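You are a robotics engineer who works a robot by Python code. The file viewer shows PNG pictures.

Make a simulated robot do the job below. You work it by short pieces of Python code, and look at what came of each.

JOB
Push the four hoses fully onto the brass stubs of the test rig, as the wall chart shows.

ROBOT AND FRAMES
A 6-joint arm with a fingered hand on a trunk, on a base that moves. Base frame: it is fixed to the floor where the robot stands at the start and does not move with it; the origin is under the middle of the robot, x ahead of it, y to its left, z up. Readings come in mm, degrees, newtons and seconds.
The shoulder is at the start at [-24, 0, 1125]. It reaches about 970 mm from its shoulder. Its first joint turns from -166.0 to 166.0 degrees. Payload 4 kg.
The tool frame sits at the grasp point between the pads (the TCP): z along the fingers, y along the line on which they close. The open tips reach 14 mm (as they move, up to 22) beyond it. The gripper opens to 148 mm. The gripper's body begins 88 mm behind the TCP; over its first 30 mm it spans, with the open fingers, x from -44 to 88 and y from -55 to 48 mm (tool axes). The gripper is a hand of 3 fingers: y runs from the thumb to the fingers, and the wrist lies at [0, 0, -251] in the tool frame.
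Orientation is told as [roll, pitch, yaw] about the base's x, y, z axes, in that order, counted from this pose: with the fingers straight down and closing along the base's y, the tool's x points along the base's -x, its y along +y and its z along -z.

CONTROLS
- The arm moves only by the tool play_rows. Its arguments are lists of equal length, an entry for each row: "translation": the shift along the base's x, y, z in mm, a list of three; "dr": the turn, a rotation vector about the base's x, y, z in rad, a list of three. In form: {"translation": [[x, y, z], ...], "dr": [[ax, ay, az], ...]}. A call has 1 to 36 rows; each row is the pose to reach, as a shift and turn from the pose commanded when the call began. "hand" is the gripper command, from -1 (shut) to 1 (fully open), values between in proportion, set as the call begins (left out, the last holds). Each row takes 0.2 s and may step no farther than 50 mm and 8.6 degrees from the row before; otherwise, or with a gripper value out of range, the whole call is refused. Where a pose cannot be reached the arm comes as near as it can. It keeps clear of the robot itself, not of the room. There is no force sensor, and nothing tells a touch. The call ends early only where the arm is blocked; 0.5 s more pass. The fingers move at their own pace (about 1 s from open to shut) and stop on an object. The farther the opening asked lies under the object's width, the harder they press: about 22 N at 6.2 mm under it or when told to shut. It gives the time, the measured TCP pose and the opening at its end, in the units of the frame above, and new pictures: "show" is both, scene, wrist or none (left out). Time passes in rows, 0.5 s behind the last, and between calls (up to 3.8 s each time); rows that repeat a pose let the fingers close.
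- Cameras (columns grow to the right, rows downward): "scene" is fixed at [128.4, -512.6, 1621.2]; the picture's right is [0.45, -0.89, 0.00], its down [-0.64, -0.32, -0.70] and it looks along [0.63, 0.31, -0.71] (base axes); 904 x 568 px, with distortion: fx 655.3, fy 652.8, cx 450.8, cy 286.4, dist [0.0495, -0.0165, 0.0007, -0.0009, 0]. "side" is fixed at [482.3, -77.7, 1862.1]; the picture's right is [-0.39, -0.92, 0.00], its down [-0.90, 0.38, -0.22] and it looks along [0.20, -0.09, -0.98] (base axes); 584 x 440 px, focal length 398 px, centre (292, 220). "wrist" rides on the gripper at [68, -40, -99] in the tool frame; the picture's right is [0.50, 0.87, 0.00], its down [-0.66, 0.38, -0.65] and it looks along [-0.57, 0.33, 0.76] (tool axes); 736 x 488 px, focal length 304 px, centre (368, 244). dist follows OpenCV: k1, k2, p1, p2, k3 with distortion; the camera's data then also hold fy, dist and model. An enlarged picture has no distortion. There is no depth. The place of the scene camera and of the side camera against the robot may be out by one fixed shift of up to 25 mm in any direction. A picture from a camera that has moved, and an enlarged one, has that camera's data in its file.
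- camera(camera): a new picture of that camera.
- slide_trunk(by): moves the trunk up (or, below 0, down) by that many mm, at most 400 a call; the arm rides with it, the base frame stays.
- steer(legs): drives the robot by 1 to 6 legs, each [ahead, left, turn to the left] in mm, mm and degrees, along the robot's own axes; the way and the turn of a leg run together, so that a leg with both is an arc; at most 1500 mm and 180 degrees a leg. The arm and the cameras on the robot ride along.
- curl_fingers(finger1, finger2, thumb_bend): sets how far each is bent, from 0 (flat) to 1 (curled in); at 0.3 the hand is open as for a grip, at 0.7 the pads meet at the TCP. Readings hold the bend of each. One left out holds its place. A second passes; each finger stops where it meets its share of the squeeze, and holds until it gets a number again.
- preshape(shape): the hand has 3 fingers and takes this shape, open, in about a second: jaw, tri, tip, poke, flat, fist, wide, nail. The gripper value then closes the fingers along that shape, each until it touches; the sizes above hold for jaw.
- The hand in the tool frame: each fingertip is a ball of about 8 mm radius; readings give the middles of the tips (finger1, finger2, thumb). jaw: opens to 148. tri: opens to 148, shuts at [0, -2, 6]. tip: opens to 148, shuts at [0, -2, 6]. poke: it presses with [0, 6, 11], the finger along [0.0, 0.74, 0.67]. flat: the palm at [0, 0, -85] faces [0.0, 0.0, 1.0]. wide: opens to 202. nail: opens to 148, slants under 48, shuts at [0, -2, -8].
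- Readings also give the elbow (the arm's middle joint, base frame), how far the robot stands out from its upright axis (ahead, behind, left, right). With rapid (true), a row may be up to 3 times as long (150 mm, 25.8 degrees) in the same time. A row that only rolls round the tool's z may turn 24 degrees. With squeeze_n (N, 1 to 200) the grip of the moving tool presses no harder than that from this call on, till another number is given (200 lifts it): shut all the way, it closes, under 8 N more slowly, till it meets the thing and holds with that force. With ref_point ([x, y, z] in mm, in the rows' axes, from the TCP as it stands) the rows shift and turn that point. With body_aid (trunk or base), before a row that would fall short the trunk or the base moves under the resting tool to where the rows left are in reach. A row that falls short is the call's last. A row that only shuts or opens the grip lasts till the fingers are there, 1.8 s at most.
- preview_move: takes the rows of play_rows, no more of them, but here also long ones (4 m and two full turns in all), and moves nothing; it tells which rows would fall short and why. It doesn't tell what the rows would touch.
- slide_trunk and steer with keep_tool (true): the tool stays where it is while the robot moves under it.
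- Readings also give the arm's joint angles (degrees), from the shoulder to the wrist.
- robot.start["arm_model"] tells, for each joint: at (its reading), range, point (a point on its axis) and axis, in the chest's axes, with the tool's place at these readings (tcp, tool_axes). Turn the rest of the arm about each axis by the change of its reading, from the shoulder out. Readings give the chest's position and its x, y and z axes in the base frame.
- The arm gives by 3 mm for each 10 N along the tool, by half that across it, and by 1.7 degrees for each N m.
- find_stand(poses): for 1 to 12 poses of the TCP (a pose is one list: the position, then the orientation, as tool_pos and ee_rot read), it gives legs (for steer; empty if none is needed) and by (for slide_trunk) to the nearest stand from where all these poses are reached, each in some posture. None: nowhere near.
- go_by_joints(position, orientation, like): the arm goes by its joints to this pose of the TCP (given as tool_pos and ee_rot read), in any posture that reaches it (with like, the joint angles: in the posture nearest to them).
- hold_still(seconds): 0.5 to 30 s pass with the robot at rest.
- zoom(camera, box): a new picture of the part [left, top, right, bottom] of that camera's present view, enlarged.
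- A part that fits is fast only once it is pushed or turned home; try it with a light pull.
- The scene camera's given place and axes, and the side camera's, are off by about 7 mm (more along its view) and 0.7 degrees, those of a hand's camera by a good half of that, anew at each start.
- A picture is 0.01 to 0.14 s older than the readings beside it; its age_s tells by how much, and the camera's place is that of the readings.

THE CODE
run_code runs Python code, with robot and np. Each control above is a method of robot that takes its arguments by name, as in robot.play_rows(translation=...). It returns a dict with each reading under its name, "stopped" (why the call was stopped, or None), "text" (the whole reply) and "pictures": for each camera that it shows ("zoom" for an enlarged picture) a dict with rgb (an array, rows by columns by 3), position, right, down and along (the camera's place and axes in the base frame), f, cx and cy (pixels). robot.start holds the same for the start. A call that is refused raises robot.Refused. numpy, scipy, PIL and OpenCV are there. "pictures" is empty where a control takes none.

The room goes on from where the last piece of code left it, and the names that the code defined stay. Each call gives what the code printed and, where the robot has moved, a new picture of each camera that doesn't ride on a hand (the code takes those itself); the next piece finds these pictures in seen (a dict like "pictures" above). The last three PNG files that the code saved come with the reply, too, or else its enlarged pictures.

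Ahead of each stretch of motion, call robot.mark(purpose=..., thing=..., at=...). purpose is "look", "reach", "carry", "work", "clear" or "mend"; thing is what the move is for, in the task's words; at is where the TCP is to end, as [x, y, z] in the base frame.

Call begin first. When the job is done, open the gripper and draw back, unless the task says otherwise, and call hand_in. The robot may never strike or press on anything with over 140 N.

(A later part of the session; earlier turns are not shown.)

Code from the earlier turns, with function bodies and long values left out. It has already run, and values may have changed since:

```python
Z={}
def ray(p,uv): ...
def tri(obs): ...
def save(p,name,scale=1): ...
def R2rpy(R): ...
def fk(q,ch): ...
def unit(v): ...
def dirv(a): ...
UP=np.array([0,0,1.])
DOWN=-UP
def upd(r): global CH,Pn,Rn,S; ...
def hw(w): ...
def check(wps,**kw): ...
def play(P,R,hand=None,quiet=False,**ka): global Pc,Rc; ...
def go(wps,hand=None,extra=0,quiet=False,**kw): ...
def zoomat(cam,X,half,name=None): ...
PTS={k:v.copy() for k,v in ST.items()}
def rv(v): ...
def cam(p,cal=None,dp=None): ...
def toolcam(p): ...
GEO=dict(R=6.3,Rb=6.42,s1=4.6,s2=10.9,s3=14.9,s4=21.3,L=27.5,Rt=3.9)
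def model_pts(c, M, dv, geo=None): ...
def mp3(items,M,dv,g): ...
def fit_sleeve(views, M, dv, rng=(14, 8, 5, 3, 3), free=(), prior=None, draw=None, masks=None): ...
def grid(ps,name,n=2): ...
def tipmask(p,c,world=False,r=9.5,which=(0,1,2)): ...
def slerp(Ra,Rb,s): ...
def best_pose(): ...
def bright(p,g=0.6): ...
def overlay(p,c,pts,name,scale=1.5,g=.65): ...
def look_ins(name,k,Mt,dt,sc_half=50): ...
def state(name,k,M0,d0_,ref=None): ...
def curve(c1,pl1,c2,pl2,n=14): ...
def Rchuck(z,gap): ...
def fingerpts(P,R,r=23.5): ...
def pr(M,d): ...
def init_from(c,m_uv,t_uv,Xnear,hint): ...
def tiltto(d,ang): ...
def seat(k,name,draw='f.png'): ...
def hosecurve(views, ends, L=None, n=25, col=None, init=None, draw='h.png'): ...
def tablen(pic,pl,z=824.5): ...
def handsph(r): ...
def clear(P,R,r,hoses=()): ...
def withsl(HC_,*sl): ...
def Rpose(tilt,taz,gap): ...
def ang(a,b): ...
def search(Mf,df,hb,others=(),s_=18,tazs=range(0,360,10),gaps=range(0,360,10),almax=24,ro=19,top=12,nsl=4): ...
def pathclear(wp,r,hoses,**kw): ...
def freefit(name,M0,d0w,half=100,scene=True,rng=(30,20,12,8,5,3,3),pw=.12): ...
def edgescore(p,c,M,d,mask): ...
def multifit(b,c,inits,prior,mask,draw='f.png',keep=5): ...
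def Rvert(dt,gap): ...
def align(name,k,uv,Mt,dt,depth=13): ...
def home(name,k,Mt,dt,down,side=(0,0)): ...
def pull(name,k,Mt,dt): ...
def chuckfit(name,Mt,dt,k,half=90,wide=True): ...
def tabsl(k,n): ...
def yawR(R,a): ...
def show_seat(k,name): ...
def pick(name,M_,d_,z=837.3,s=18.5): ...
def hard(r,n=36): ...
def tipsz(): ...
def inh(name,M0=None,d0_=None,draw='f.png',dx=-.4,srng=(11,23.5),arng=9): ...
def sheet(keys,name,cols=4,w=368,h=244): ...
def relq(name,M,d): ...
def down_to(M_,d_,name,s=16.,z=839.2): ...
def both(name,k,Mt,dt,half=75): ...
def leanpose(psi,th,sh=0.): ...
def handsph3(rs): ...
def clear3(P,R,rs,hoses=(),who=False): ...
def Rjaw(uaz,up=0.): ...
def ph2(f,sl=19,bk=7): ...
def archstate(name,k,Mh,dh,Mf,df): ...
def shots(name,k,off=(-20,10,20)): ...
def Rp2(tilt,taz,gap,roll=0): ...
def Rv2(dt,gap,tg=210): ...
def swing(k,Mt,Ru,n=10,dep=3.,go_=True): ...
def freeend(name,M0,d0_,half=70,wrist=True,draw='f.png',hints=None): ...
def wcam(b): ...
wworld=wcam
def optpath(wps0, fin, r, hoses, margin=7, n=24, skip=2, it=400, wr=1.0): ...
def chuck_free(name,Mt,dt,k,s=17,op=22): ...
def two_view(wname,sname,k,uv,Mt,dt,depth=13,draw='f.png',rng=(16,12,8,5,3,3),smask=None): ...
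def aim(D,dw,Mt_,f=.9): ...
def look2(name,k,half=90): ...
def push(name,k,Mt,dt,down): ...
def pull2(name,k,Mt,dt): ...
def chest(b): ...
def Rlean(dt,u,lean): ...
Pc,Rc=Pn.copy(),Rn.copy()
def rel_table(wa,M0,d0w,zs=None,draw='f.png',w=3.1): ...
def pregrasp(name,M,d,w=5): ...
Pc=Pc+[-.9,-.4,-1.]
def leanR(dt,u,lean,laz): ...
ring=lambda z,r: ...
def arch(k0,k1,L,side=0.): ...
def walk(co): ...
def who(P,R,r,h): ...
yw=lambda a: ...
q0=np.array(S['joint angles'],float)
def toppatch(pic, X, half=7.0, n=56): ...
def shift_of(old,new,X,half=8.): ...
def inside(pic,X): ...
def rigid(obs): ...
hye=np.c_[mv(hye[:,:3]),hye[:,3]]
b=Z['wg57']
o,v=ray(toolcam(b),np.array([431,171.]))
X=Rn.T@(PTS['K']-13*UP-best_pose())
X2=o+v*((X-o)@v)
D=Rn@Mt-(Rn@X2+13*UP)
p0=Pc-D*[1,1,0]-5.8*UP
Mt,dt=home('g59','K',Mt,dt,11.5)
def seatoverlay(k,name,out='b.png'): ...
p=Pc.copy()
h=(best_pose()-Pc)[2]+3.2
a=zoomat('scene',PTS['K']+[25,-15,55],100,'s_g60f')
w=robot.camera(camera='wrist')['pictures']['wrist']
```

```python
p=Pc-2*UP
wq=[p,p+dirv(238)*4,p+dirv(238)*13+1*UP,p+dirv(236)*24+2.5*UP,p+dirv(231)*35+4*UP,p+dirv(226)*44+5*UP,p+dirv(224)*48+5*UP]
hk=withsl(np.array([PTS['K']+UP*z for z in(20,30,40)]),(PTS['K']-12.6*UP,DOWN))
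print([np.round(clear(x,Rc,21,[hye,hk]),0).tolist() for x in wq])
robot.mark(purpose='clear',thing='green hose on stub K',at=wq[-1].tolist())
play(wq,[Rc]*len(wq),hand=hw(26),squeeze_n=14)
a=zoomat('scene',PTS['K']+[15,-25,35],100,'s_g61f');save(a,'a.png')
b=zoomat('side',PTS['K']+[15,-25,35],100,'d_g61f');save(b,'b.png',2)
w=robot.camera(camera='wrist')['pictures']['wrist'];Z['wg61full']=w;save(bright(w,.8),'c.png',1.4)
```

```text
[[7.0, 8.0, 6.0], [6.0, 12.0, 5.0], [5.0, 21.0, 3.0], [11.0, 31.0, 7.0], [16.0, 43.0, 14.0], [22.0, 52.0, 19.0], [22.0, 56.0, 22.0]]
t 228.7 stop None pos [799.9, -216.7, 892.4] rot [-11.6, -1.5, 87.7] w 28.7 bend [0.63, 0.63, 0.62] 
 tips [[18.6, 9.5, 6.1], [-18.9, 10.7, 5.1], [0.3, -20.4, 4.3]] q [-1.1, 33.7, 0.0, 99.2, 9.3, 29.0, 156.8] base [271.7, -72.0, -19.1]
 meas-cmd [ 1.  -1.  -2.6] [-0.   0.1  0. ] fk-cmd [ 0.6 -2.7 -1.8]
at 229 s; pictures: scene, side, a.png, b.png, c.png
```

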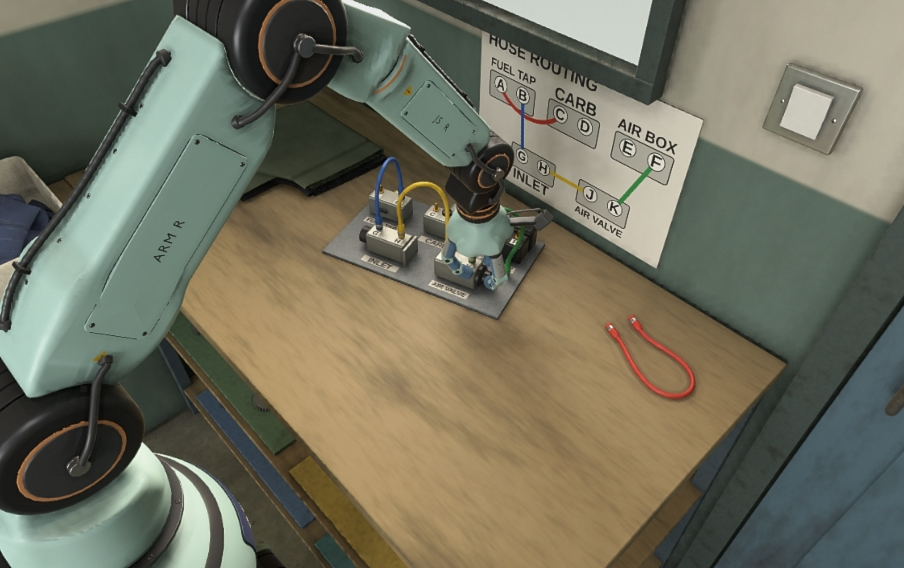

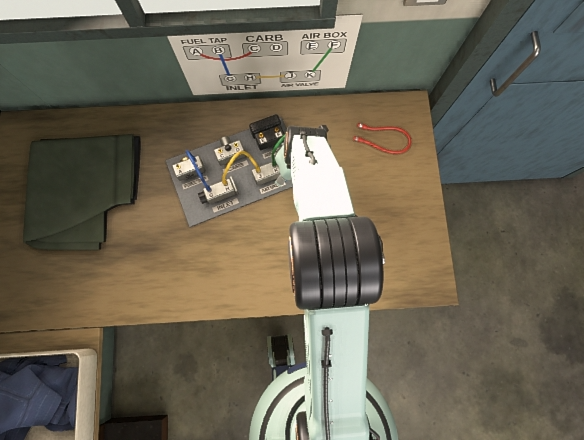

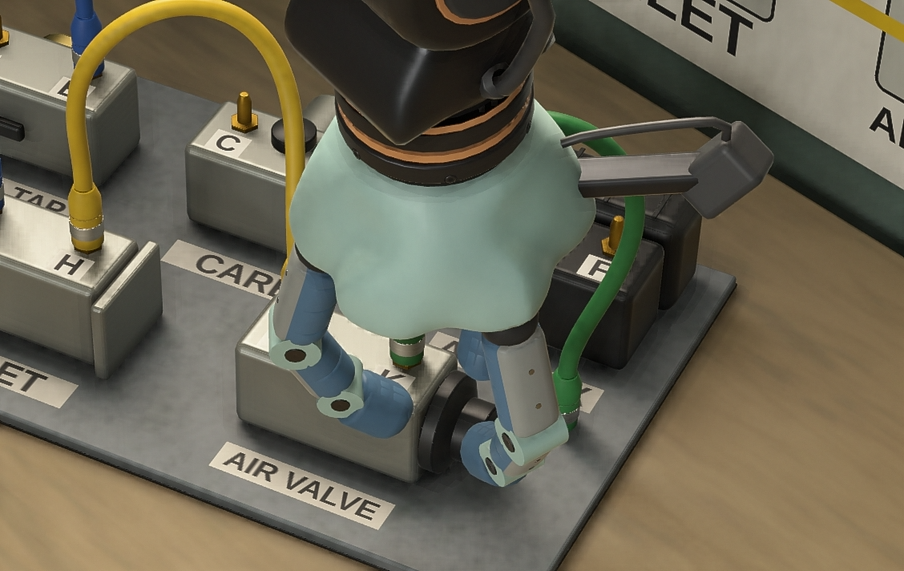

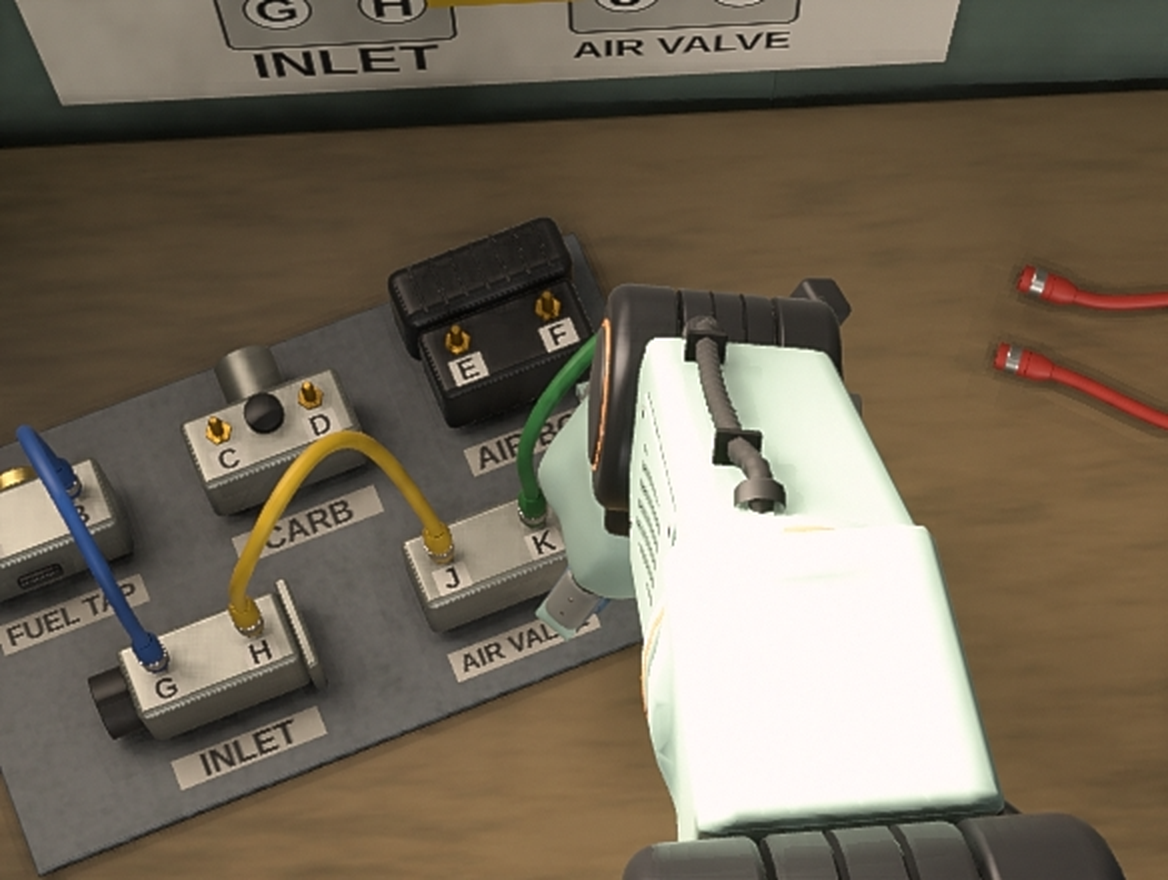

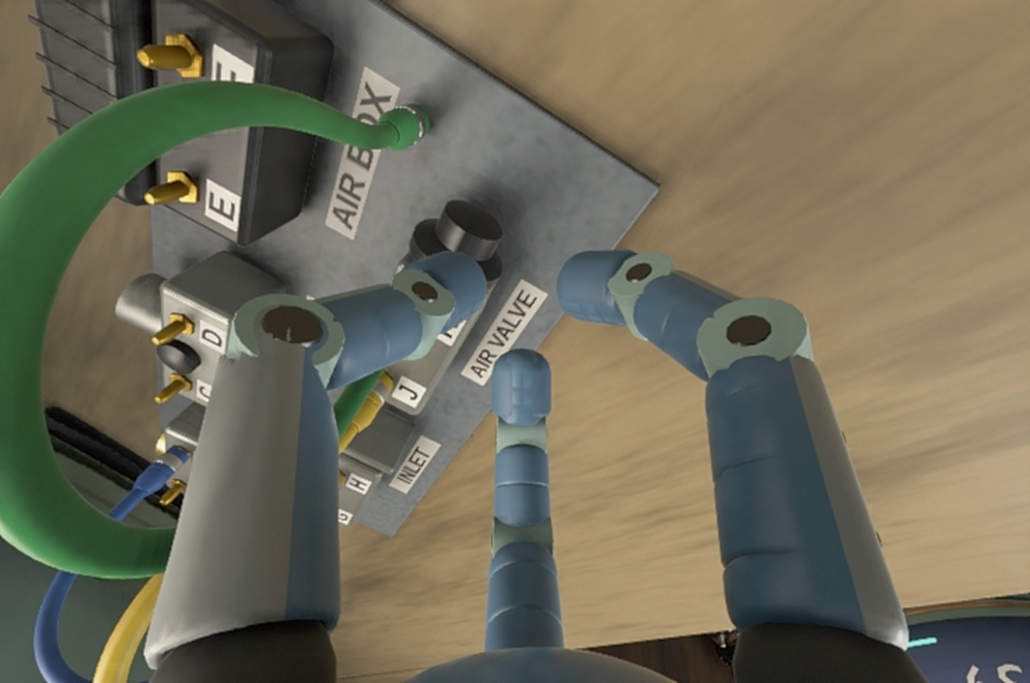

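```python
ca,cb=cam(Z['s_g61f']),cam(Z['d_g61f']);cwf=wworld(Z['wg61full'])
Mf,e1=tri([(ca,(566,422)),(cwf,(415/1.4,122/1.4))]);Tf,e2=tri([(ca,(568,377)),(cwf,(388/1.4,133/1.4))]);print(Mf,Tf,e1,e2)
w=zoomat('wrist',Mf+[0,0,12],60,'wg61');cw=wworld(w);q=zoomat('scene',Mf+[0,0,12],40,'s_g61s');cq=cam(q)
Mf,df=fit_sleeve([(bright(w),cw),(q,cq)],np.r_[Mf[:2],826],unit(Mf-Tf),rng=(14,10,8,5,3,3),prior=lambda M,d:[(M[2]-826.3)/.7]);print(Mf,df.round(3).tolist())
Mh,dh=PTS['K']-12.6*UP,DOWN
pa=np.array([(556,121),(585,130),(612,150),(631,185),(634,220),(624,260),(604,298),(583,330),(571,360)],float)
pb=np.array([(529,490),(525,460),(530,425),(545,393),(568,365),(592,345)],float)/2
pw=np.array([(165,553),(110,556),(50,535),(15,470),(5,380),(15,270),(60,190),(130,130),(210,103),(280,110),(335,130),(370,138)],float)/1.4
init=np.array([Mh-37*dh,[835,-183,930],[845,-195,985],[885,-235,985],[900,-250,925],[882,-230,880],Mf-37*df])
hg=hosecurve([(ca,pa),(cb,pb),(cwf,pw)],(Mh-27*dh,dh,Mf-27*df,df),L=251,init=init);print(hg[::2].round(0))
overlay(Z['wg61full'],cwf,[(hg,'magenta')],'a.png',1.3,.8);overlay(Z['s_g61f'],ca,[(hg,'magenta')],'b.png',1,1)
hb=withsl(hg,(Mh,dh),(Mf,df));print(who(Pc,Rc,22,hb))
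```

```text
[ 867.1 -232.8  828.5] [ 867.7 -232.2  850.8] [1.1, 1.1] [0.9, 0.9]
fit inliers 87/119 {}
[ 868.1 -230.6  826.9] [0.054, 0.056, -0.997]
len 253 cost 13.7
[[ 834. -182.  895.]
 [ 835. -181.  917.]
 [ 838. -184.  947.]
 [ 842. -192.  968.]
 [ 847. -205.  977.]
 [ 852. -215.  978.]
 [ 853. -219.  978.]
 [ 853. -220.  978.]
 [ 855. -222.  976.]
 [ 858. -227.  974.]
 [ 861. -236.  969.]
 [ 864. -246.  959.]
 [ 866. -253.  941.]
 [ 866. -248.  910.]
 [ 866. -237.  875.]]
box 22.1 sph 20 box 11 | hose 9.3 sph 27 [ 850. -211.  978.]
at 229 s; pictures: a.png, b.png
```

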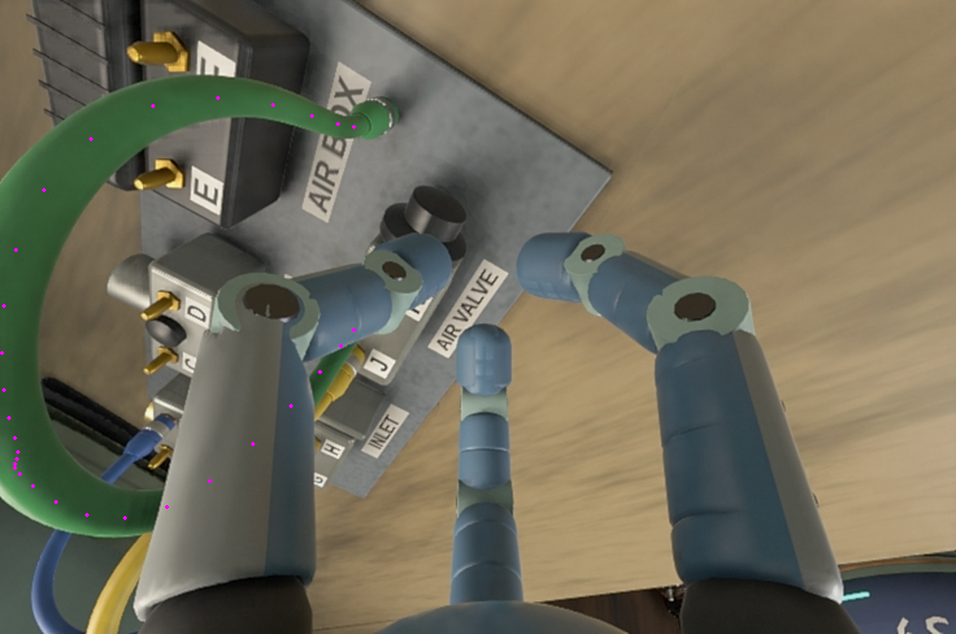

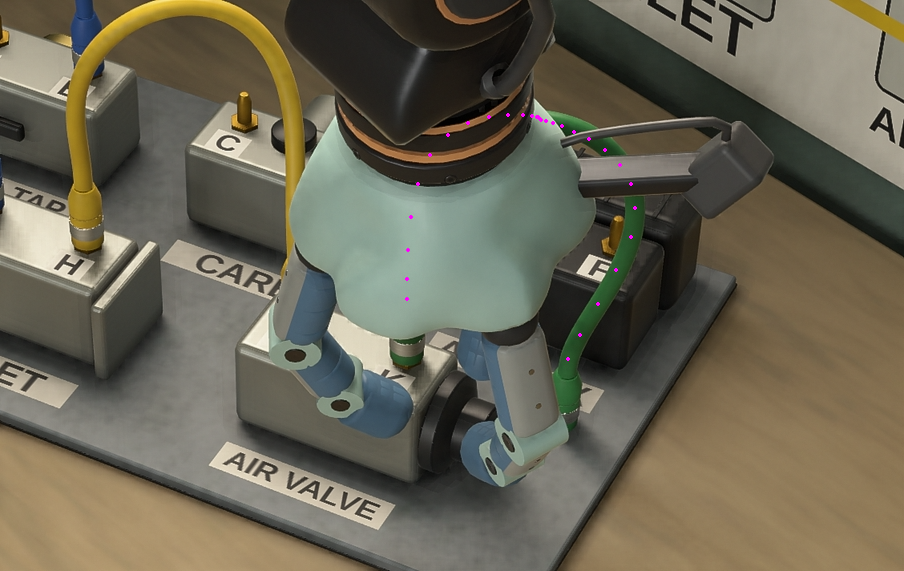

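```python
hKF=arch('K','F',251);res=[]
sh0=fk(q0,CH)[2][1]
def clr2(P,R,r,h):
    H_,nf=handsph(r);X=H_[:,:3]@R.T+P;dd=np.linalg.norm(X[:,None]-h[None,:,:3],axis=2)-H_[:,3:4]-(h[None,:,3] if h.shape[1]>3 else 3.6)
    return dd[:nf].min(),dd[nf:-2].min(),dd[-2:].min()
for tilt in range(16,34,3):
  for taz in range(250,341,10):
    z=Rpose(tilt,taz,0)[:,2];al=ang(z,df)
    if al>26:continue
    for g in range(90,190,10):
        R=Rpose(tilt,taz,g+120);P=Mf-17.5*df-R@[0,0,6];wd=np.linalg.norm(P-251*z-sh0)
        if wd>720:continue
        cb_=clear(P,R,19)[0];cf,cp,cc=clr2(P,R,19,hb[:-4])
        if cb_<2:continue
        dtt=unit(R.T@df*[.8,.8,1]);Mtt=np.array([0,0,6])+16*dtt;Rb=rv(np.cross(R@dtt,DOWN))@R;best=[]
        for a in range(-90,41,10):
            Rf=rv(UP*np.radians(a))@Rb;pf=PTS['F']-12.6*UP-Rf@Mtt
            if np.linalg.norm(pf-251*Rf[:,2]-sh0)>720:continue
            f_=clr2(pf,Rf,12.5,hKF[:-1]);best.append((round(f_[0]),round(f_[1]),g+a,a))
        best=[b_ for b_ in best if 95<=b_[2]<=215]
        if best:res.append((round(min(cf+6,cp)+.5*min(max(best)[0],4),1),tilt,taz,g,round(al),round(wd),round(cb_,1),(round(cf),round(cp),round(cc)),max(best)))
for r in sorted(res,reverse=True)[:25]:print(r)
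```

```text
(np.float64(-3.8), 28, 280, 130, 26, 703, np.float64(2.4), (9, -6, 67), (11, 9, 110, -20))
(np.float64(-4.3), 25, 260, 130, 21, 662, np.float64(2.8), (2, -6, 48), (10, 2, 120, -10))
(np.float64(-4.5), 28, 270, 140, 25, 685, np.float64(4.4), (0, -6, 53), (8, 9, 130, -10))
(np.float64(-4.8), 28, 280, 150, 26, 703, np.float64(3.2), (2, -7, 56), (8, 10, 130, -20))
(np.float64(-4.9), 28, 260, 150, 24, 665, np.float64(4.0), (0, -7, 37), (5, -9, 100, -50))
(np.float64(-5.1), 28, 250, 140, 24, 645, np.float64(4.4), (2, -7, 34), (5, -10, 100, -40))
(np.float64(-5.5), 25, 270, 150, 22, 680, np.float64(3.2), (2, -8, 46), (9, 1, 120, -30))
(np.float64(-5.5), 25, 260, 150, 21, 662, np.float64(3.6), (4, -7, 37), (9, -8, 100, -50))
(np.float64(-5.7), 25, 250, 130, 21, 643, np.float64(2.9), (2, -8, 40), (9, -1, 120, -10))
(np.float64(-5.9), 25, 270, 140, 22, 680, np.float64(5.0), (4, -8, 52), (10, 0, 110, -30))
(np.float64(-5.9), 25, 260, 140, 21, 662, np.float64(6.1), (2, -8, 43), (9, 0, 120, -20))
(np.float64(-6.0), 28, 280, 140, 26, 703, np.float64(3.2), (8, -8, 62), (9, 9, 120, -20))
(np.float64(-6.2), 25, 290, 140, 23, 711, np.float64(3.2), (9, -8, 68), (12, 7, 110, -30))
(np.float64(-6.5), 28, 270, 130, 25, 685, np.float64(2.6), (5, -8, 59), (10, 3, 100, -30))
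(np.float64(-6.7), 28, 250, 150, 24, 645, np.float64(3.2), (8, -8, 27), (3, -13, 100, -50))
(np.float64(-6.7), 25, 280, 130, 23, 696, np.float64(2.9), (9, -9, 64), (12, 6, 110, -20))
(np.float64(-7.4), 22, 280, 130, 20, 689, np.float64(3.1), (10, -9, 62), (13, 3, 110, -20))
(np.float64(-7.6), 22, 250, 140, 18, 642, np.float64(5.7), (8, -10, 35), (11, -8, 110, -30))
(np.float64(-7.6), 22, 250, 130, 18, 642, np.float64(3.1), (7, -10, 40), (11, -8, 110, -20))
(np.float64(-7.7), 28, 260, 130, 24, 665, np.float64(2.6), (-2, -10, 50), (9, -1, 100, -30))
(np.float64(-8.0), 25, 290, 150, 23, 711, np.float64(2.4), (9, -10, 63), (10, 7, 120, -30))
(np.float64(-8.0), 22, 280, 150, 20, 689, np.float64(2.4), (9, -10, 54), (11, -2, 110, -40))
(np.float64(-8.0), 19, 300, 140, 18, 704, np.float64(4.4), (11, -10, 69), (11, 2, 100, -40))
(np.float64(-8.1), 25, 250, 140, 21, 643, np.float64(5.0), (5, -10, 34), (9, -9, 100, -40))
(np.float64(-8.2), 22, 290, 140, 20, 702, np.float64(4.0), (10, -10, 65), (13, 3, 100, -40))
at 229 s; pictures: none, as the robot has not moved
```

```python
Rk=Rpose(25,283,260);pk=Mf-17.5*df-Rk@[0,0,6];print(pk,ang(Rk[:,2],df),who(pk,Rk,20,hb))
pre=pk+dirv(318)*17+UP*9;print(who(pre,Rk,20,hb))
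w0=[(np.array([800.,-262,885]),slerp(Rc,Rk,.3)),(np.array([838.,-288,866]),slerp(Rc,Rk,.75))]
wq=optpath(w0,[(pre,Rk)],20,[hb,hye],margin=7,n=30,skip=1)+[(pk,Rk)]
print([(p_.round(0).tolist(),R2rpy(R_).round(0).tolist()) for p_,R_ in wq]);check(wq,vmax=24,wmax=7.5);pathclear(wq,20,[hb,hye],vmax=24,wmax=7.5)
```

```text
[ 867.7 -234.1  849.7] 22.891344805013016 box 3.4 sph 0 box 12 | hose -10.8 sph 38 [ 865. -251.  952.]
box 6.5 sph 0 box 5 | hose 3.9 sph 10 [ 867. -232.  849.]
cost 454.516702589548 40.14879613719464
[([830.0, -280.0, 873.0], [-24.0, -8.0, 116.0]), ([843.0, -285.0, 876.0], [-23.0, -6.0, 122.0]), ([880.0, -245.0, 859.0], [-23.0, -10.0, 170.0]), ([868.0, -234.0, 850.0], [-23.0, -10.0, 170.0])]
rows 16 min [-0.1 33.9 29.  12.6 28.5 72.5  0. ] max [ 10.9  71.6  99.3  39.8  87.6 151.1   0.1] end [ 4.2 66.5 41.4 20.7 80.7 72.5  0. ] maxstep [ 3.5  4.5  8.8 10.6  7.3 17.6  0.1]
[[ 19  16  16  21  29  33  35  35  29  23  17  13   6   2   7   3]
 [ 13  17  10   9  10   9   7   5   5   6   7   7   6   5  -5 -11]
 [ 61  71  85  97 107 115 119 118 113 107 101  95  88  81  71  64]]
at 229 s; pictures: none, as the robot has not moved
```

```python
pre=pk+dirv(303)*17+UP*8;print(who(pre,Rk,20,hb))
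w0=[(np.array([803.,-268,884]),slerp(Rc,Rk,.33)),(np.array([850.,-290,868]),slerp(Rc,Rk,.8))]
for nm,wq in(('hand',w0+[(pre,Rk),(pk,Rk)]),('opt',optpath(w0,[(pre,Rk)],20,[hb,hye],margin=5,n=30,skip=1)+[(pk,Rk)])):
    print([(p_.round(0).tolist(),R2rpy(R_).round(0).tolist()) for p_,R_ in wq]);check(wq,vmax=24,wmax=7.5);pathclear(wq,20,[hb,hye],vmax=24,wmax=7.5);globals()['w_'+nm]=wq
```

```text
box 11.0 sph 0 box 5 | hose 3.5 sph 20 [ 866. -233.  861.]
cost 135.30223078820092 25.618790506809884
[([803.0, -268.0, 884.0], [-14.0, -6.0, 114.0]), ([850.0, -290.0, 868.0], [-20.0, -10.0, 153.0]), ([877.0, -248.0, 858.0], [-23.0, -10.0, 170.0]), ([868.0, -234.0, 850.0], [-23.0, -10.0, 170.0])]
rows 16 min [-0.5 33.7 30.8 11.1 29.4 72.5  0. ] max [  9.6  70.8  99.   24.1  86.8 152.6   0.1] end [ 4.2 66.5 41.3 20.7 80.7 72.5  0. ] maxstep [ 2.4  5.4 10.5  4.1  7.2 11.5  0.1]
[[ 21  20  23  28  32  35  37  37  34  31  28  25  12   4   7   3]
 [ 12  15  15  13  13  13  11   7   3   1   1   1   2   3  -5 -11]
 [ 61  70  85  96 102 105 107 110 112 114 115 112  98  82  71  64]]
[([826.0, -279.0, 878.0], [-19.0, -7.0, 119.0]), ([842.0, -284.0, 885.0], [-20.0, -8.0, 126.0]), ([877.0, -248.0, 858.0], [-23.0, -10.0, 170.0]), ([868.0, -234.0, 850.0], [-23.0, -10.0, 170.0])]
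rows 16 min [-0.3 33.9 30.9 11.8 28.9 72.5  0. ] max [ 10.1  70.8  99.2  31.1  86.7 151.8   0.1] end [ 4.2 66.5 41.3 20.7 80.7 72.5  0. ] maxstep [ 2.8  4.2  8.1  6.5  7.  13.8  0.1]
[[ 19  16  19  23  30  36  44  43  36  29  22  14   6   4   7   3]
 [ 13  18  12   8   7   6   6   5   5   5   4   4   4   3  -5 -11]
 [ 61  71  85  97 107 114 120 119 115 110 104  97  89  82  71  64]]
at 229 s; pictures: none, as the robot has not moved
```

```python
w0=[(np.array([804.,-271,884]),slerp(Rc,Rk,.33)),(np.array([851.,-296,869]),slerp(Rc,Rk,.78))]
wq=w0+[(pre,Rk),(pk,Rk)];pathclear(wq,20,[hb,hye],vmax=24,wmax=7.5)
robot.mark(purpose='reach',thing='green hose, loose end',at=pk.tolist())
go(wq,hand=hw(24),vmax=24,wmax=7.5,extra=1,squeeze_n=14)
def standfit(name,Mf,z,span=4,tl=.25):
    b=zoomat('wrist',Pn+Rn@[0,0,14],90,'w'+name);c=toolcam(b);P=best_pose()
    inits=[(Rn.T@(np.r_[Mf[:2],z]+[dx,dy,0]-P),Rn.T@unit(DOWN+[ax_,ay_,0])) for dx in np.arange(-span,span+.1,1.) for dy in np.arange(-span,span+.1,1.) for ax_ in np.arange(-tl,tl+.01,.083) for ay_ in np.arange(-tl,tl+.01,.083)]
    M,d=multifit(b,c,inits,lambda M,d:[((P+Rn@M)[2]-z)/.6],tipmask(b,c,which=(0,2)))
    print('tool',M,d.round(3).tolist(),'alpha %.1f'%ang(d,[0,0,1]),'world',P+Rn@M,(Rn@d).round(3).tolist(),'at tips',M-d*(M[2]-6)/d[2],'s %.1f'%((M[2]-6)/d[2]))
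    q=zoomat('scene',Mf+[0,0,50],85,'s_'+name);cq=cam(q);Mw=P+Rn@M;dw=Rn@d;overlay(q,cq,[(mp3(model_pts(cq,Mw,dw),Mw,dw,GEO)[0],'magenta')],'b.png',1.3,1)
    w=robot.camera(camera='wrist')['pictures']['wrist'];grid([bright(b,.8),bright(w,.8)],'a.png');return M,d
Mt,dt=standfit('g62',Mf,826.7)
```

```text
[[ 21  20  24  30  35  38  40  37  34  32  28  25  10   4   7   3]
 [ 12  15  14  12  12  13  11   9   7   7   8   5   3   3  -5 -11]
 [ 61  71  86  98 104 108 112 115 118 120 121 115  99  82  71  64]]
t 232.2 stop None pos [867.8, -233.2, 847.6] rot [-22.8, -10.3, 170.0] w 23.6 bend [0.64, 0.64, 0.64] 
 tips [[17.1, 9.5, 5.0], [-16.9, 10.3, 5.9], [0.3, -20.1, 5.3]] q [4.2, 66.7, 0.0, 41.3, 20.7, 80.4, 72.4] base [271.6, -72.0, -19.1]
 meas-cmd [ 0.1  0.9 -2.1] [-0.1 -0.   0. ] fk-cmd [ 0.2 -0.5 -2.4]
scores [1046, 1046, 1045, 1045, 1001]
fit inliers 78/85 {}
tool [ 0.3  5.  21.7] [0.172, 0.385, 0.906] alpha 25.0 world [ 865.  -229.5  825.9] [-0.007, -0.003, -1.0] at tips [-2.7 -1.7  6. ] s 17.3
at 232 s; pictures: scene, side, f.png, b.png, a.png
```

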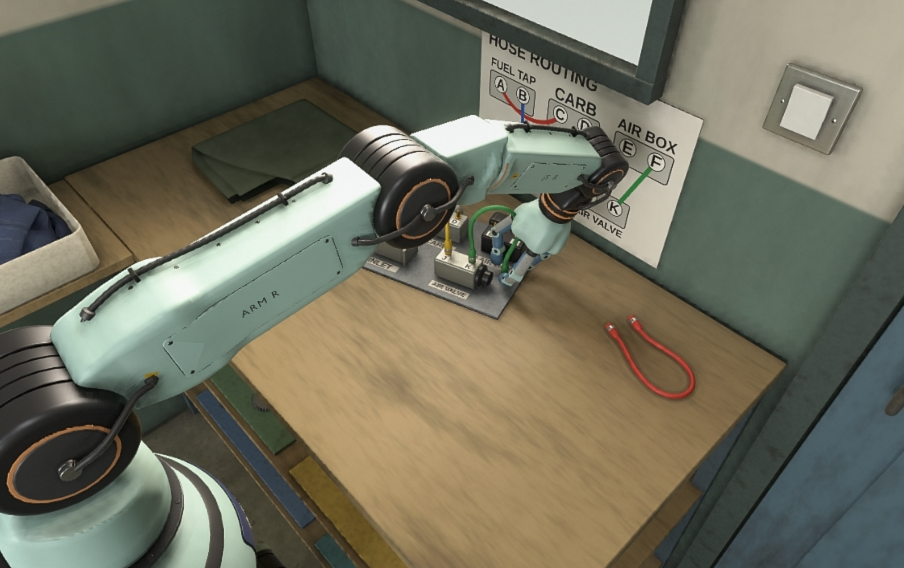

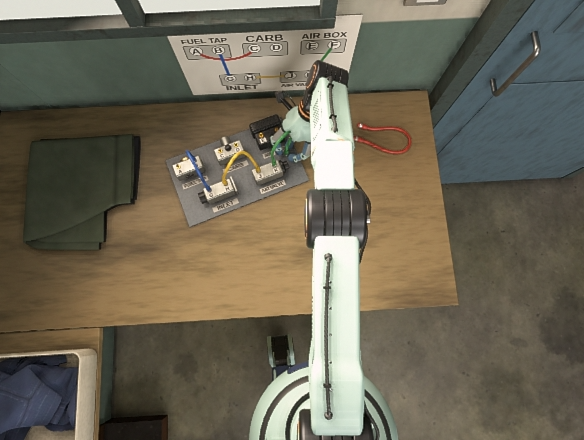

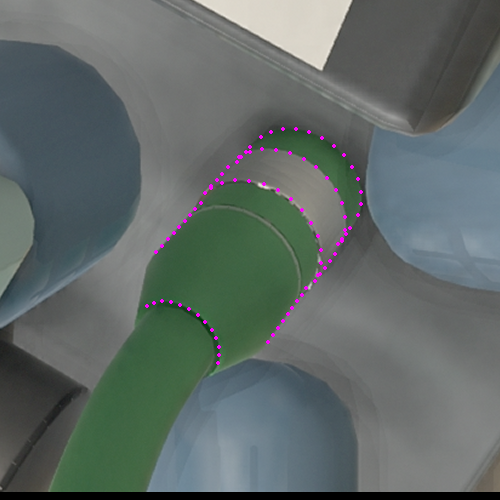

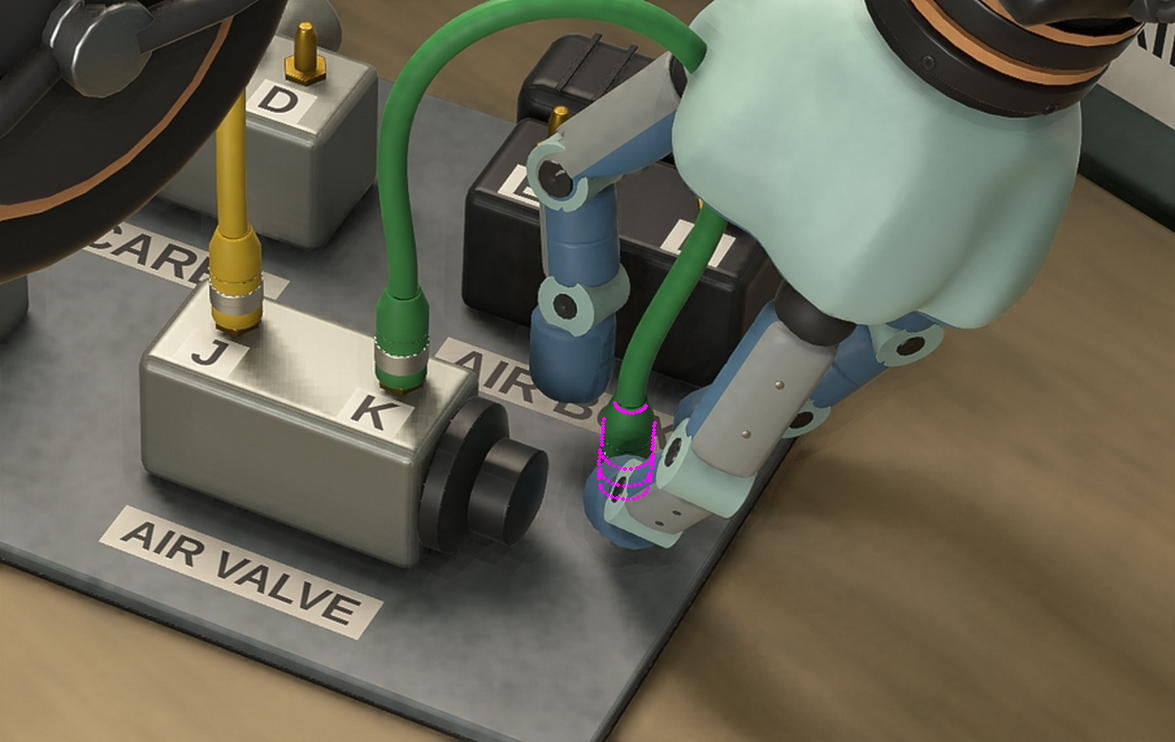

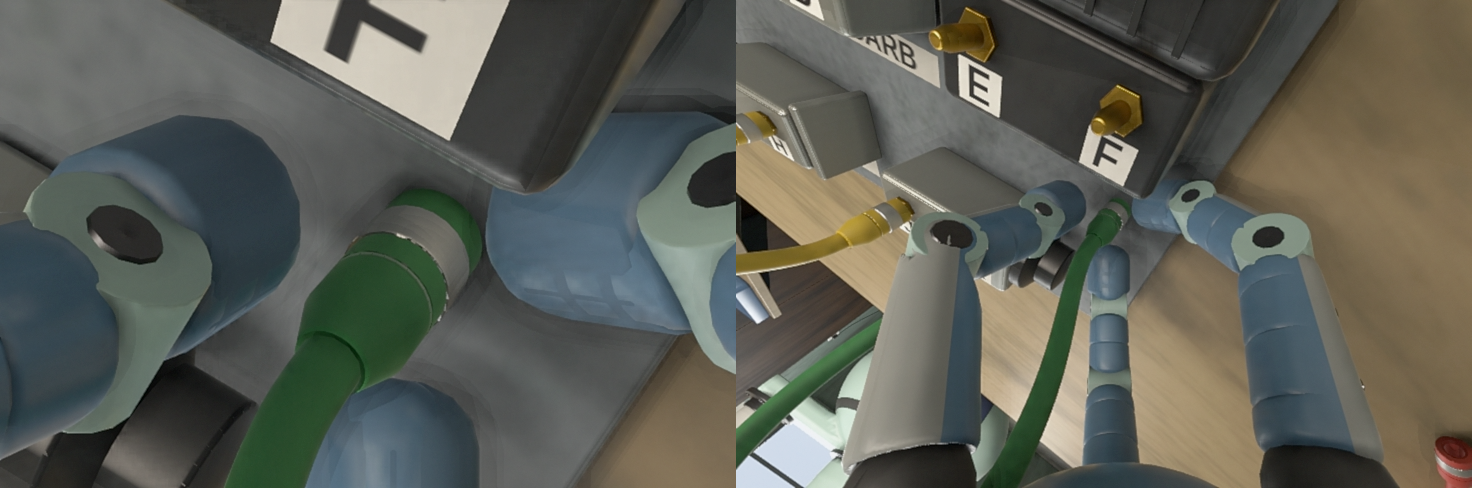

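```python
sh=Rn@(Mt-16.3*dt-[0,.3,6]);p=Pc+sh;print(sh,np.round(clear(best_pose()+sh,Rc,17),1))
play([Pc+sh*.7,p],[Rc]*2,quiet=True)
play([p]*2,[Rc]*2,hand=-1,squeeze_n=14)
Mt,dt=chuckfit('g63',16.3*dt+[0,.3,6],dt,'F')
q=zoomat('scene',Mf+[0,0,55],95,'s_g63b');save(q,'b.png')
```

```text
[-2.1  2.3  0.2] [2.4]
t 234.1 stop None pos [865.7, -232.5, 849.1] rot [-22.8, -10.3, 170.0] w 0.2 bend [0.7, 0.7, 0.7] 
 tips [[5.8, 4.3, 5.0], [-5.7, 3.2, 5.1], [0.0, -6.1, 6.0]] q [4.1, 66.1, 0.0, 42.4, 20.7, 79.9, 72.3] base [271.7, -72.0, -19.1]
 meas-cmd [ 0.1 -0.7 -0.9] [-0.1 -0.   0. ] fk-cmd [ 1.2 -1.1 -1.7]
scores [195, 182, 175, 173, 159]
fit inliers 21/30 {}
M [-0.2 12.4 35.1] d [-0.006, 0.398, 0.917] world dir [-0.184, 0.021, -0.983] s 32.4 mouth-stub [-64.3  -3.3 -69.1]
at 234 s; pictures: scene, side, f.png, a.png, b.png
```

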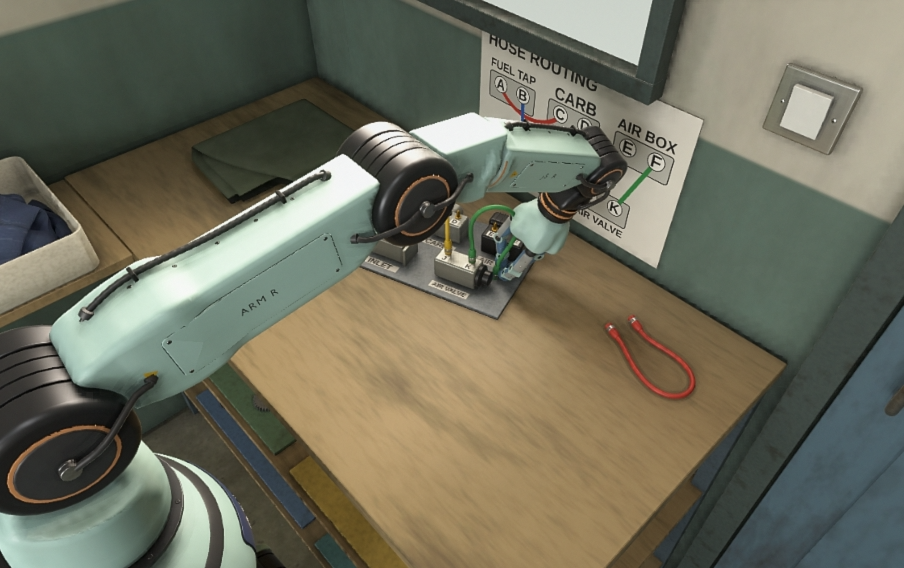

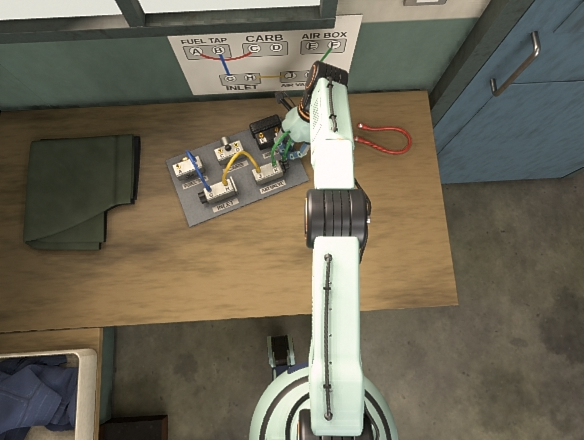

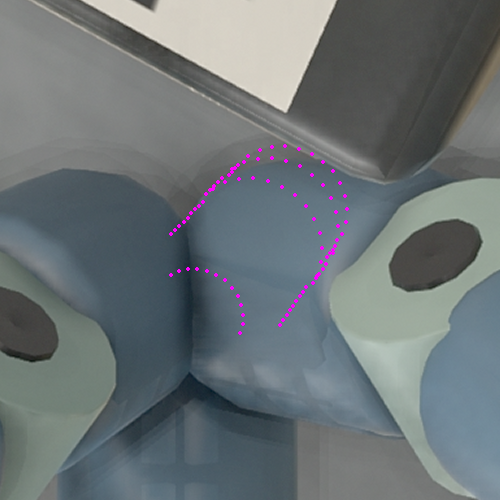

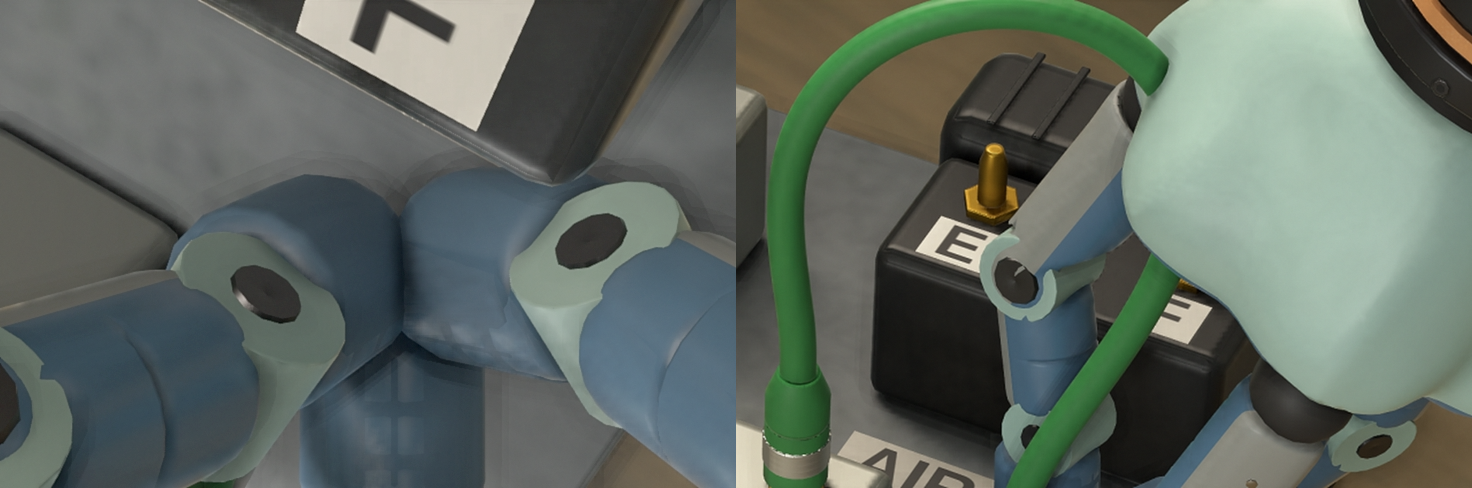

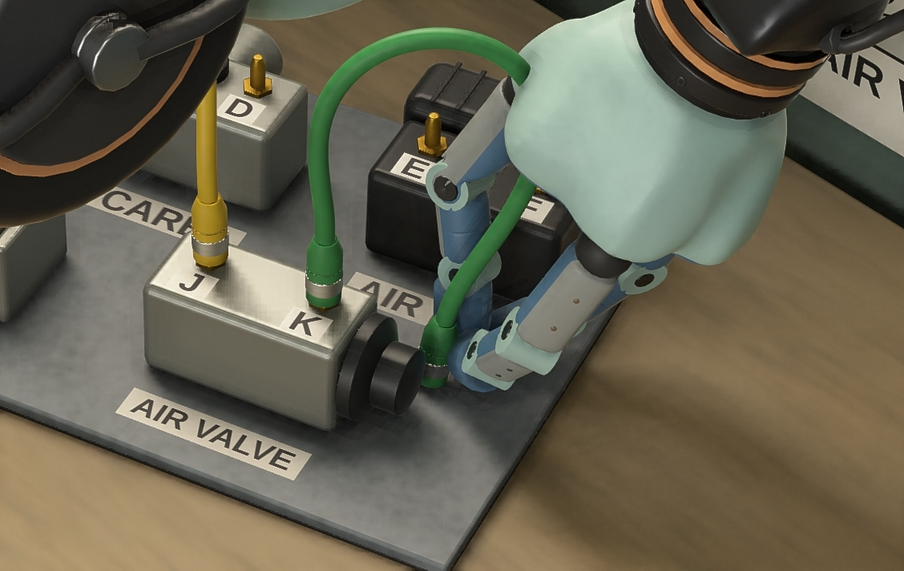

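```python
a=zoomat('scene',Mf+[-10,10,55],85,'s_g64f');save(a,'a.png')
b=zoomat('side',Mf+[-10,10,55],70,'d_g64f');save(b,'b.png',2)
w=robot.camera(camera='wrist')['pictures']['wrist'];Z['wg64full']=w;save(bright(w,.8),'c.png',1.4)
```

```text
at 234 s; pictures: a.png, b.png, c.png
```

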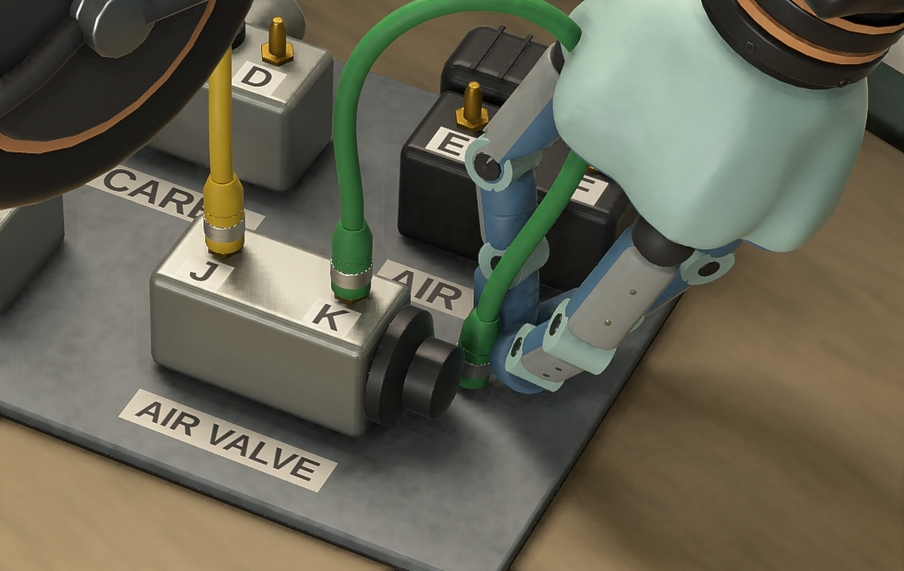

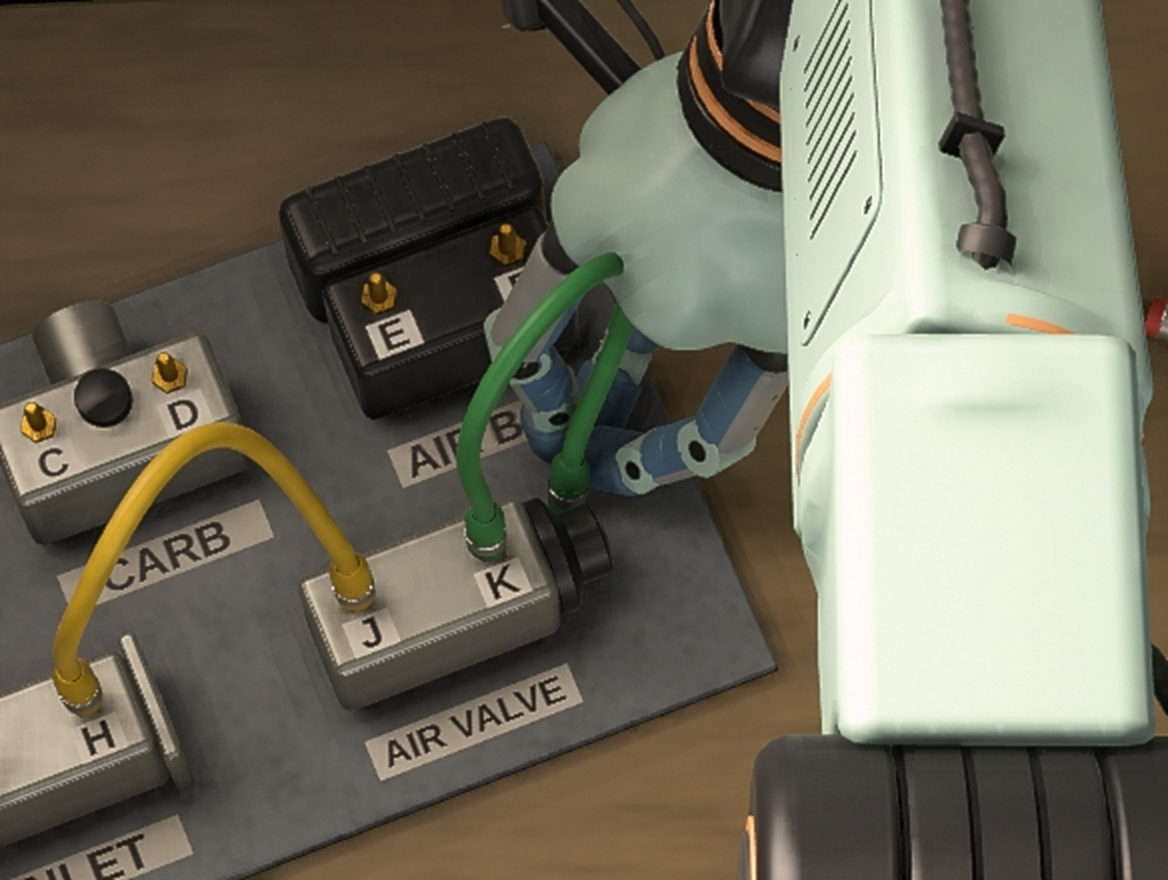

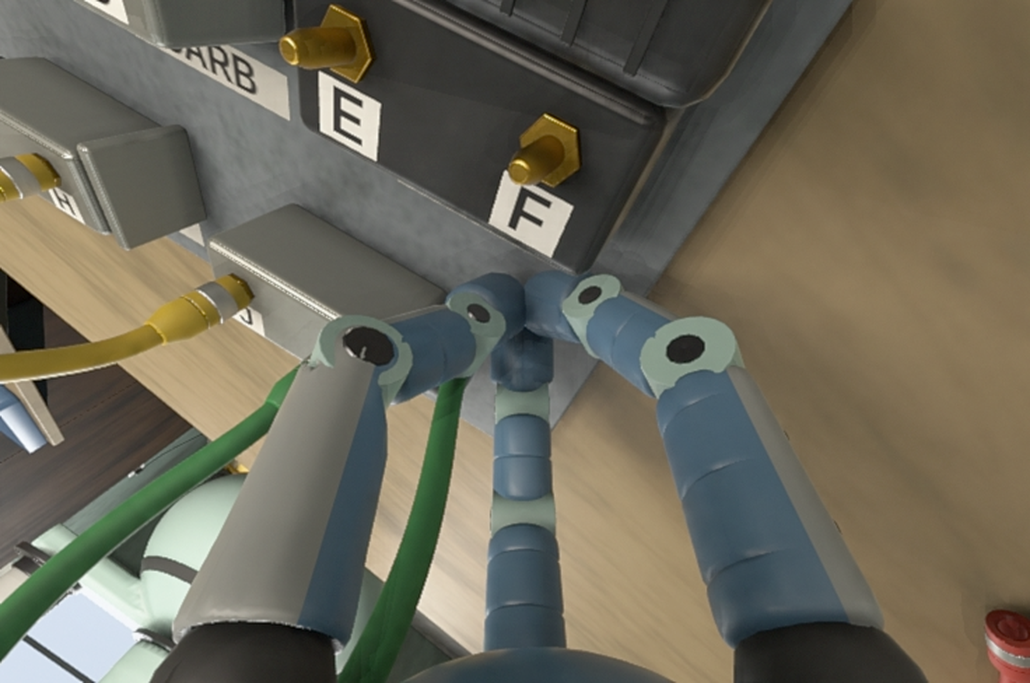

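```python
ca,cb=cam(Z['s_g64f']),cam(Z['d_g64f']);cwf=wworld(Z['wg64full'])
Mf2,e1=tri([(ca,(474,381)),(cb,(567/2,503/2))]);Tf,e2=tri([(ca,(485,318)),(cb,(572/2,460/2))]);print(Mf2,Tf,e1,e2)
Mf2,df2=fit_sleeve([(Z['s_g64f'],ca),(Z['d_g64f'],cb)],Mf2,unit(Mf2-Tf),rng=(14,10,8,5,3,3));print(Mf2,df2.round(3).tolist())
pa=np.array([(353,205),(347,160),(346,110),(358,65),(390,30),(435,8),(480,3),(525,12),(562,32),(578,165),(555,203),(525,245),(500,285)],float)
pb=np.array([(478,495),(469,455),(475,410),(500,365),(535,325),(575,287),(608,266),(620,325),(605,370),(585,415),(575,445)],float)/2
pw=np.array([(270,410),(200,462),(120,530),(40,600),(450,390),(440,470),(420,555),(390,625),(365,672)],float)/1.4
init=np.array([Mh-37*dh,[835,-183,930],[842,-195,990],[870,-235,985],[870,-245,925],[860,-222,880],Mf2-37*df2])
hg2=hosecurve([(ca,pa),(cb,pb),(cwf,pw)],(Mh-27*dh,dh,Mf2-27*df2,df2),L=251,init=init)
def intool(h):
    T_=(h-best_pose())@Rn;return np.c_[h,np.hypot(T_[:,0],T_[:,1]),np.degrees(np.arctan2(T_[:,1],T_[:,0]))%360,T_[:,2]].round(0)
print(intool(hg2)[8:])
overlay(Z['s_g64f'],ca,[(hg2,'magenta')],'b.png',1,1)
```

```text
[ 854.1 -216.8  824.7] [ 855.9 -219.3  852.6] [0.8, 0.8] [0.2, 0.2]
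fit inliers 113/147 {}
[ 854.1 -216.1  827.4] [-0.069, 0.116, -0.991]
len 252 cost 8.9
[[ 837. -184.  960.   97.  235.  -79.]
 [ 841. -188.  966.   95.  236.  -85.]
 [ 844. -193.  971.   92.  237.  -92.]
 [ 848. -200.  974.   86.  238.  -98.]
 [ 851. -208.  976.   79.  238. -104.]
 [ 855. -216.  976.   71.  239. -108.]
 [ 858. -224.  975.   63.  239. -110.]
 [ 861. -231.  971.   54.  240. -109.]
 [ 864. -237.  964.   45.  241. -106.]
 [ 866. -241.  956.   38.  242. -101.]
 [ 868. -244.  947.   31.  243.  -93.]
 [ 869. -245.  936.   26.  244.  -85.]
 [ 869. -244.  926.   22.  244.  -75.]
 [ 868. -242.  916.   20.  243.  -65.]
 [ 866. -239.  907.   19.  240.  -55.]
 [ 864. -235.  898.   19.  237.  -45.]
 [ 862. -231.  890.   20.  234.  -36.]
 [ 860. -228.  882.   20.  231.  -28.]
 [ 859. -225.  876.   20.  229.  -21.]
 [ 858. -223.  870.   20.  227.  -14.]
 [ 857. -222.  864.   19.  225.   -8.]
 [ 856. -220.  858.   19.  223.   -3.]]
at 234 s; pictures: b.png
```

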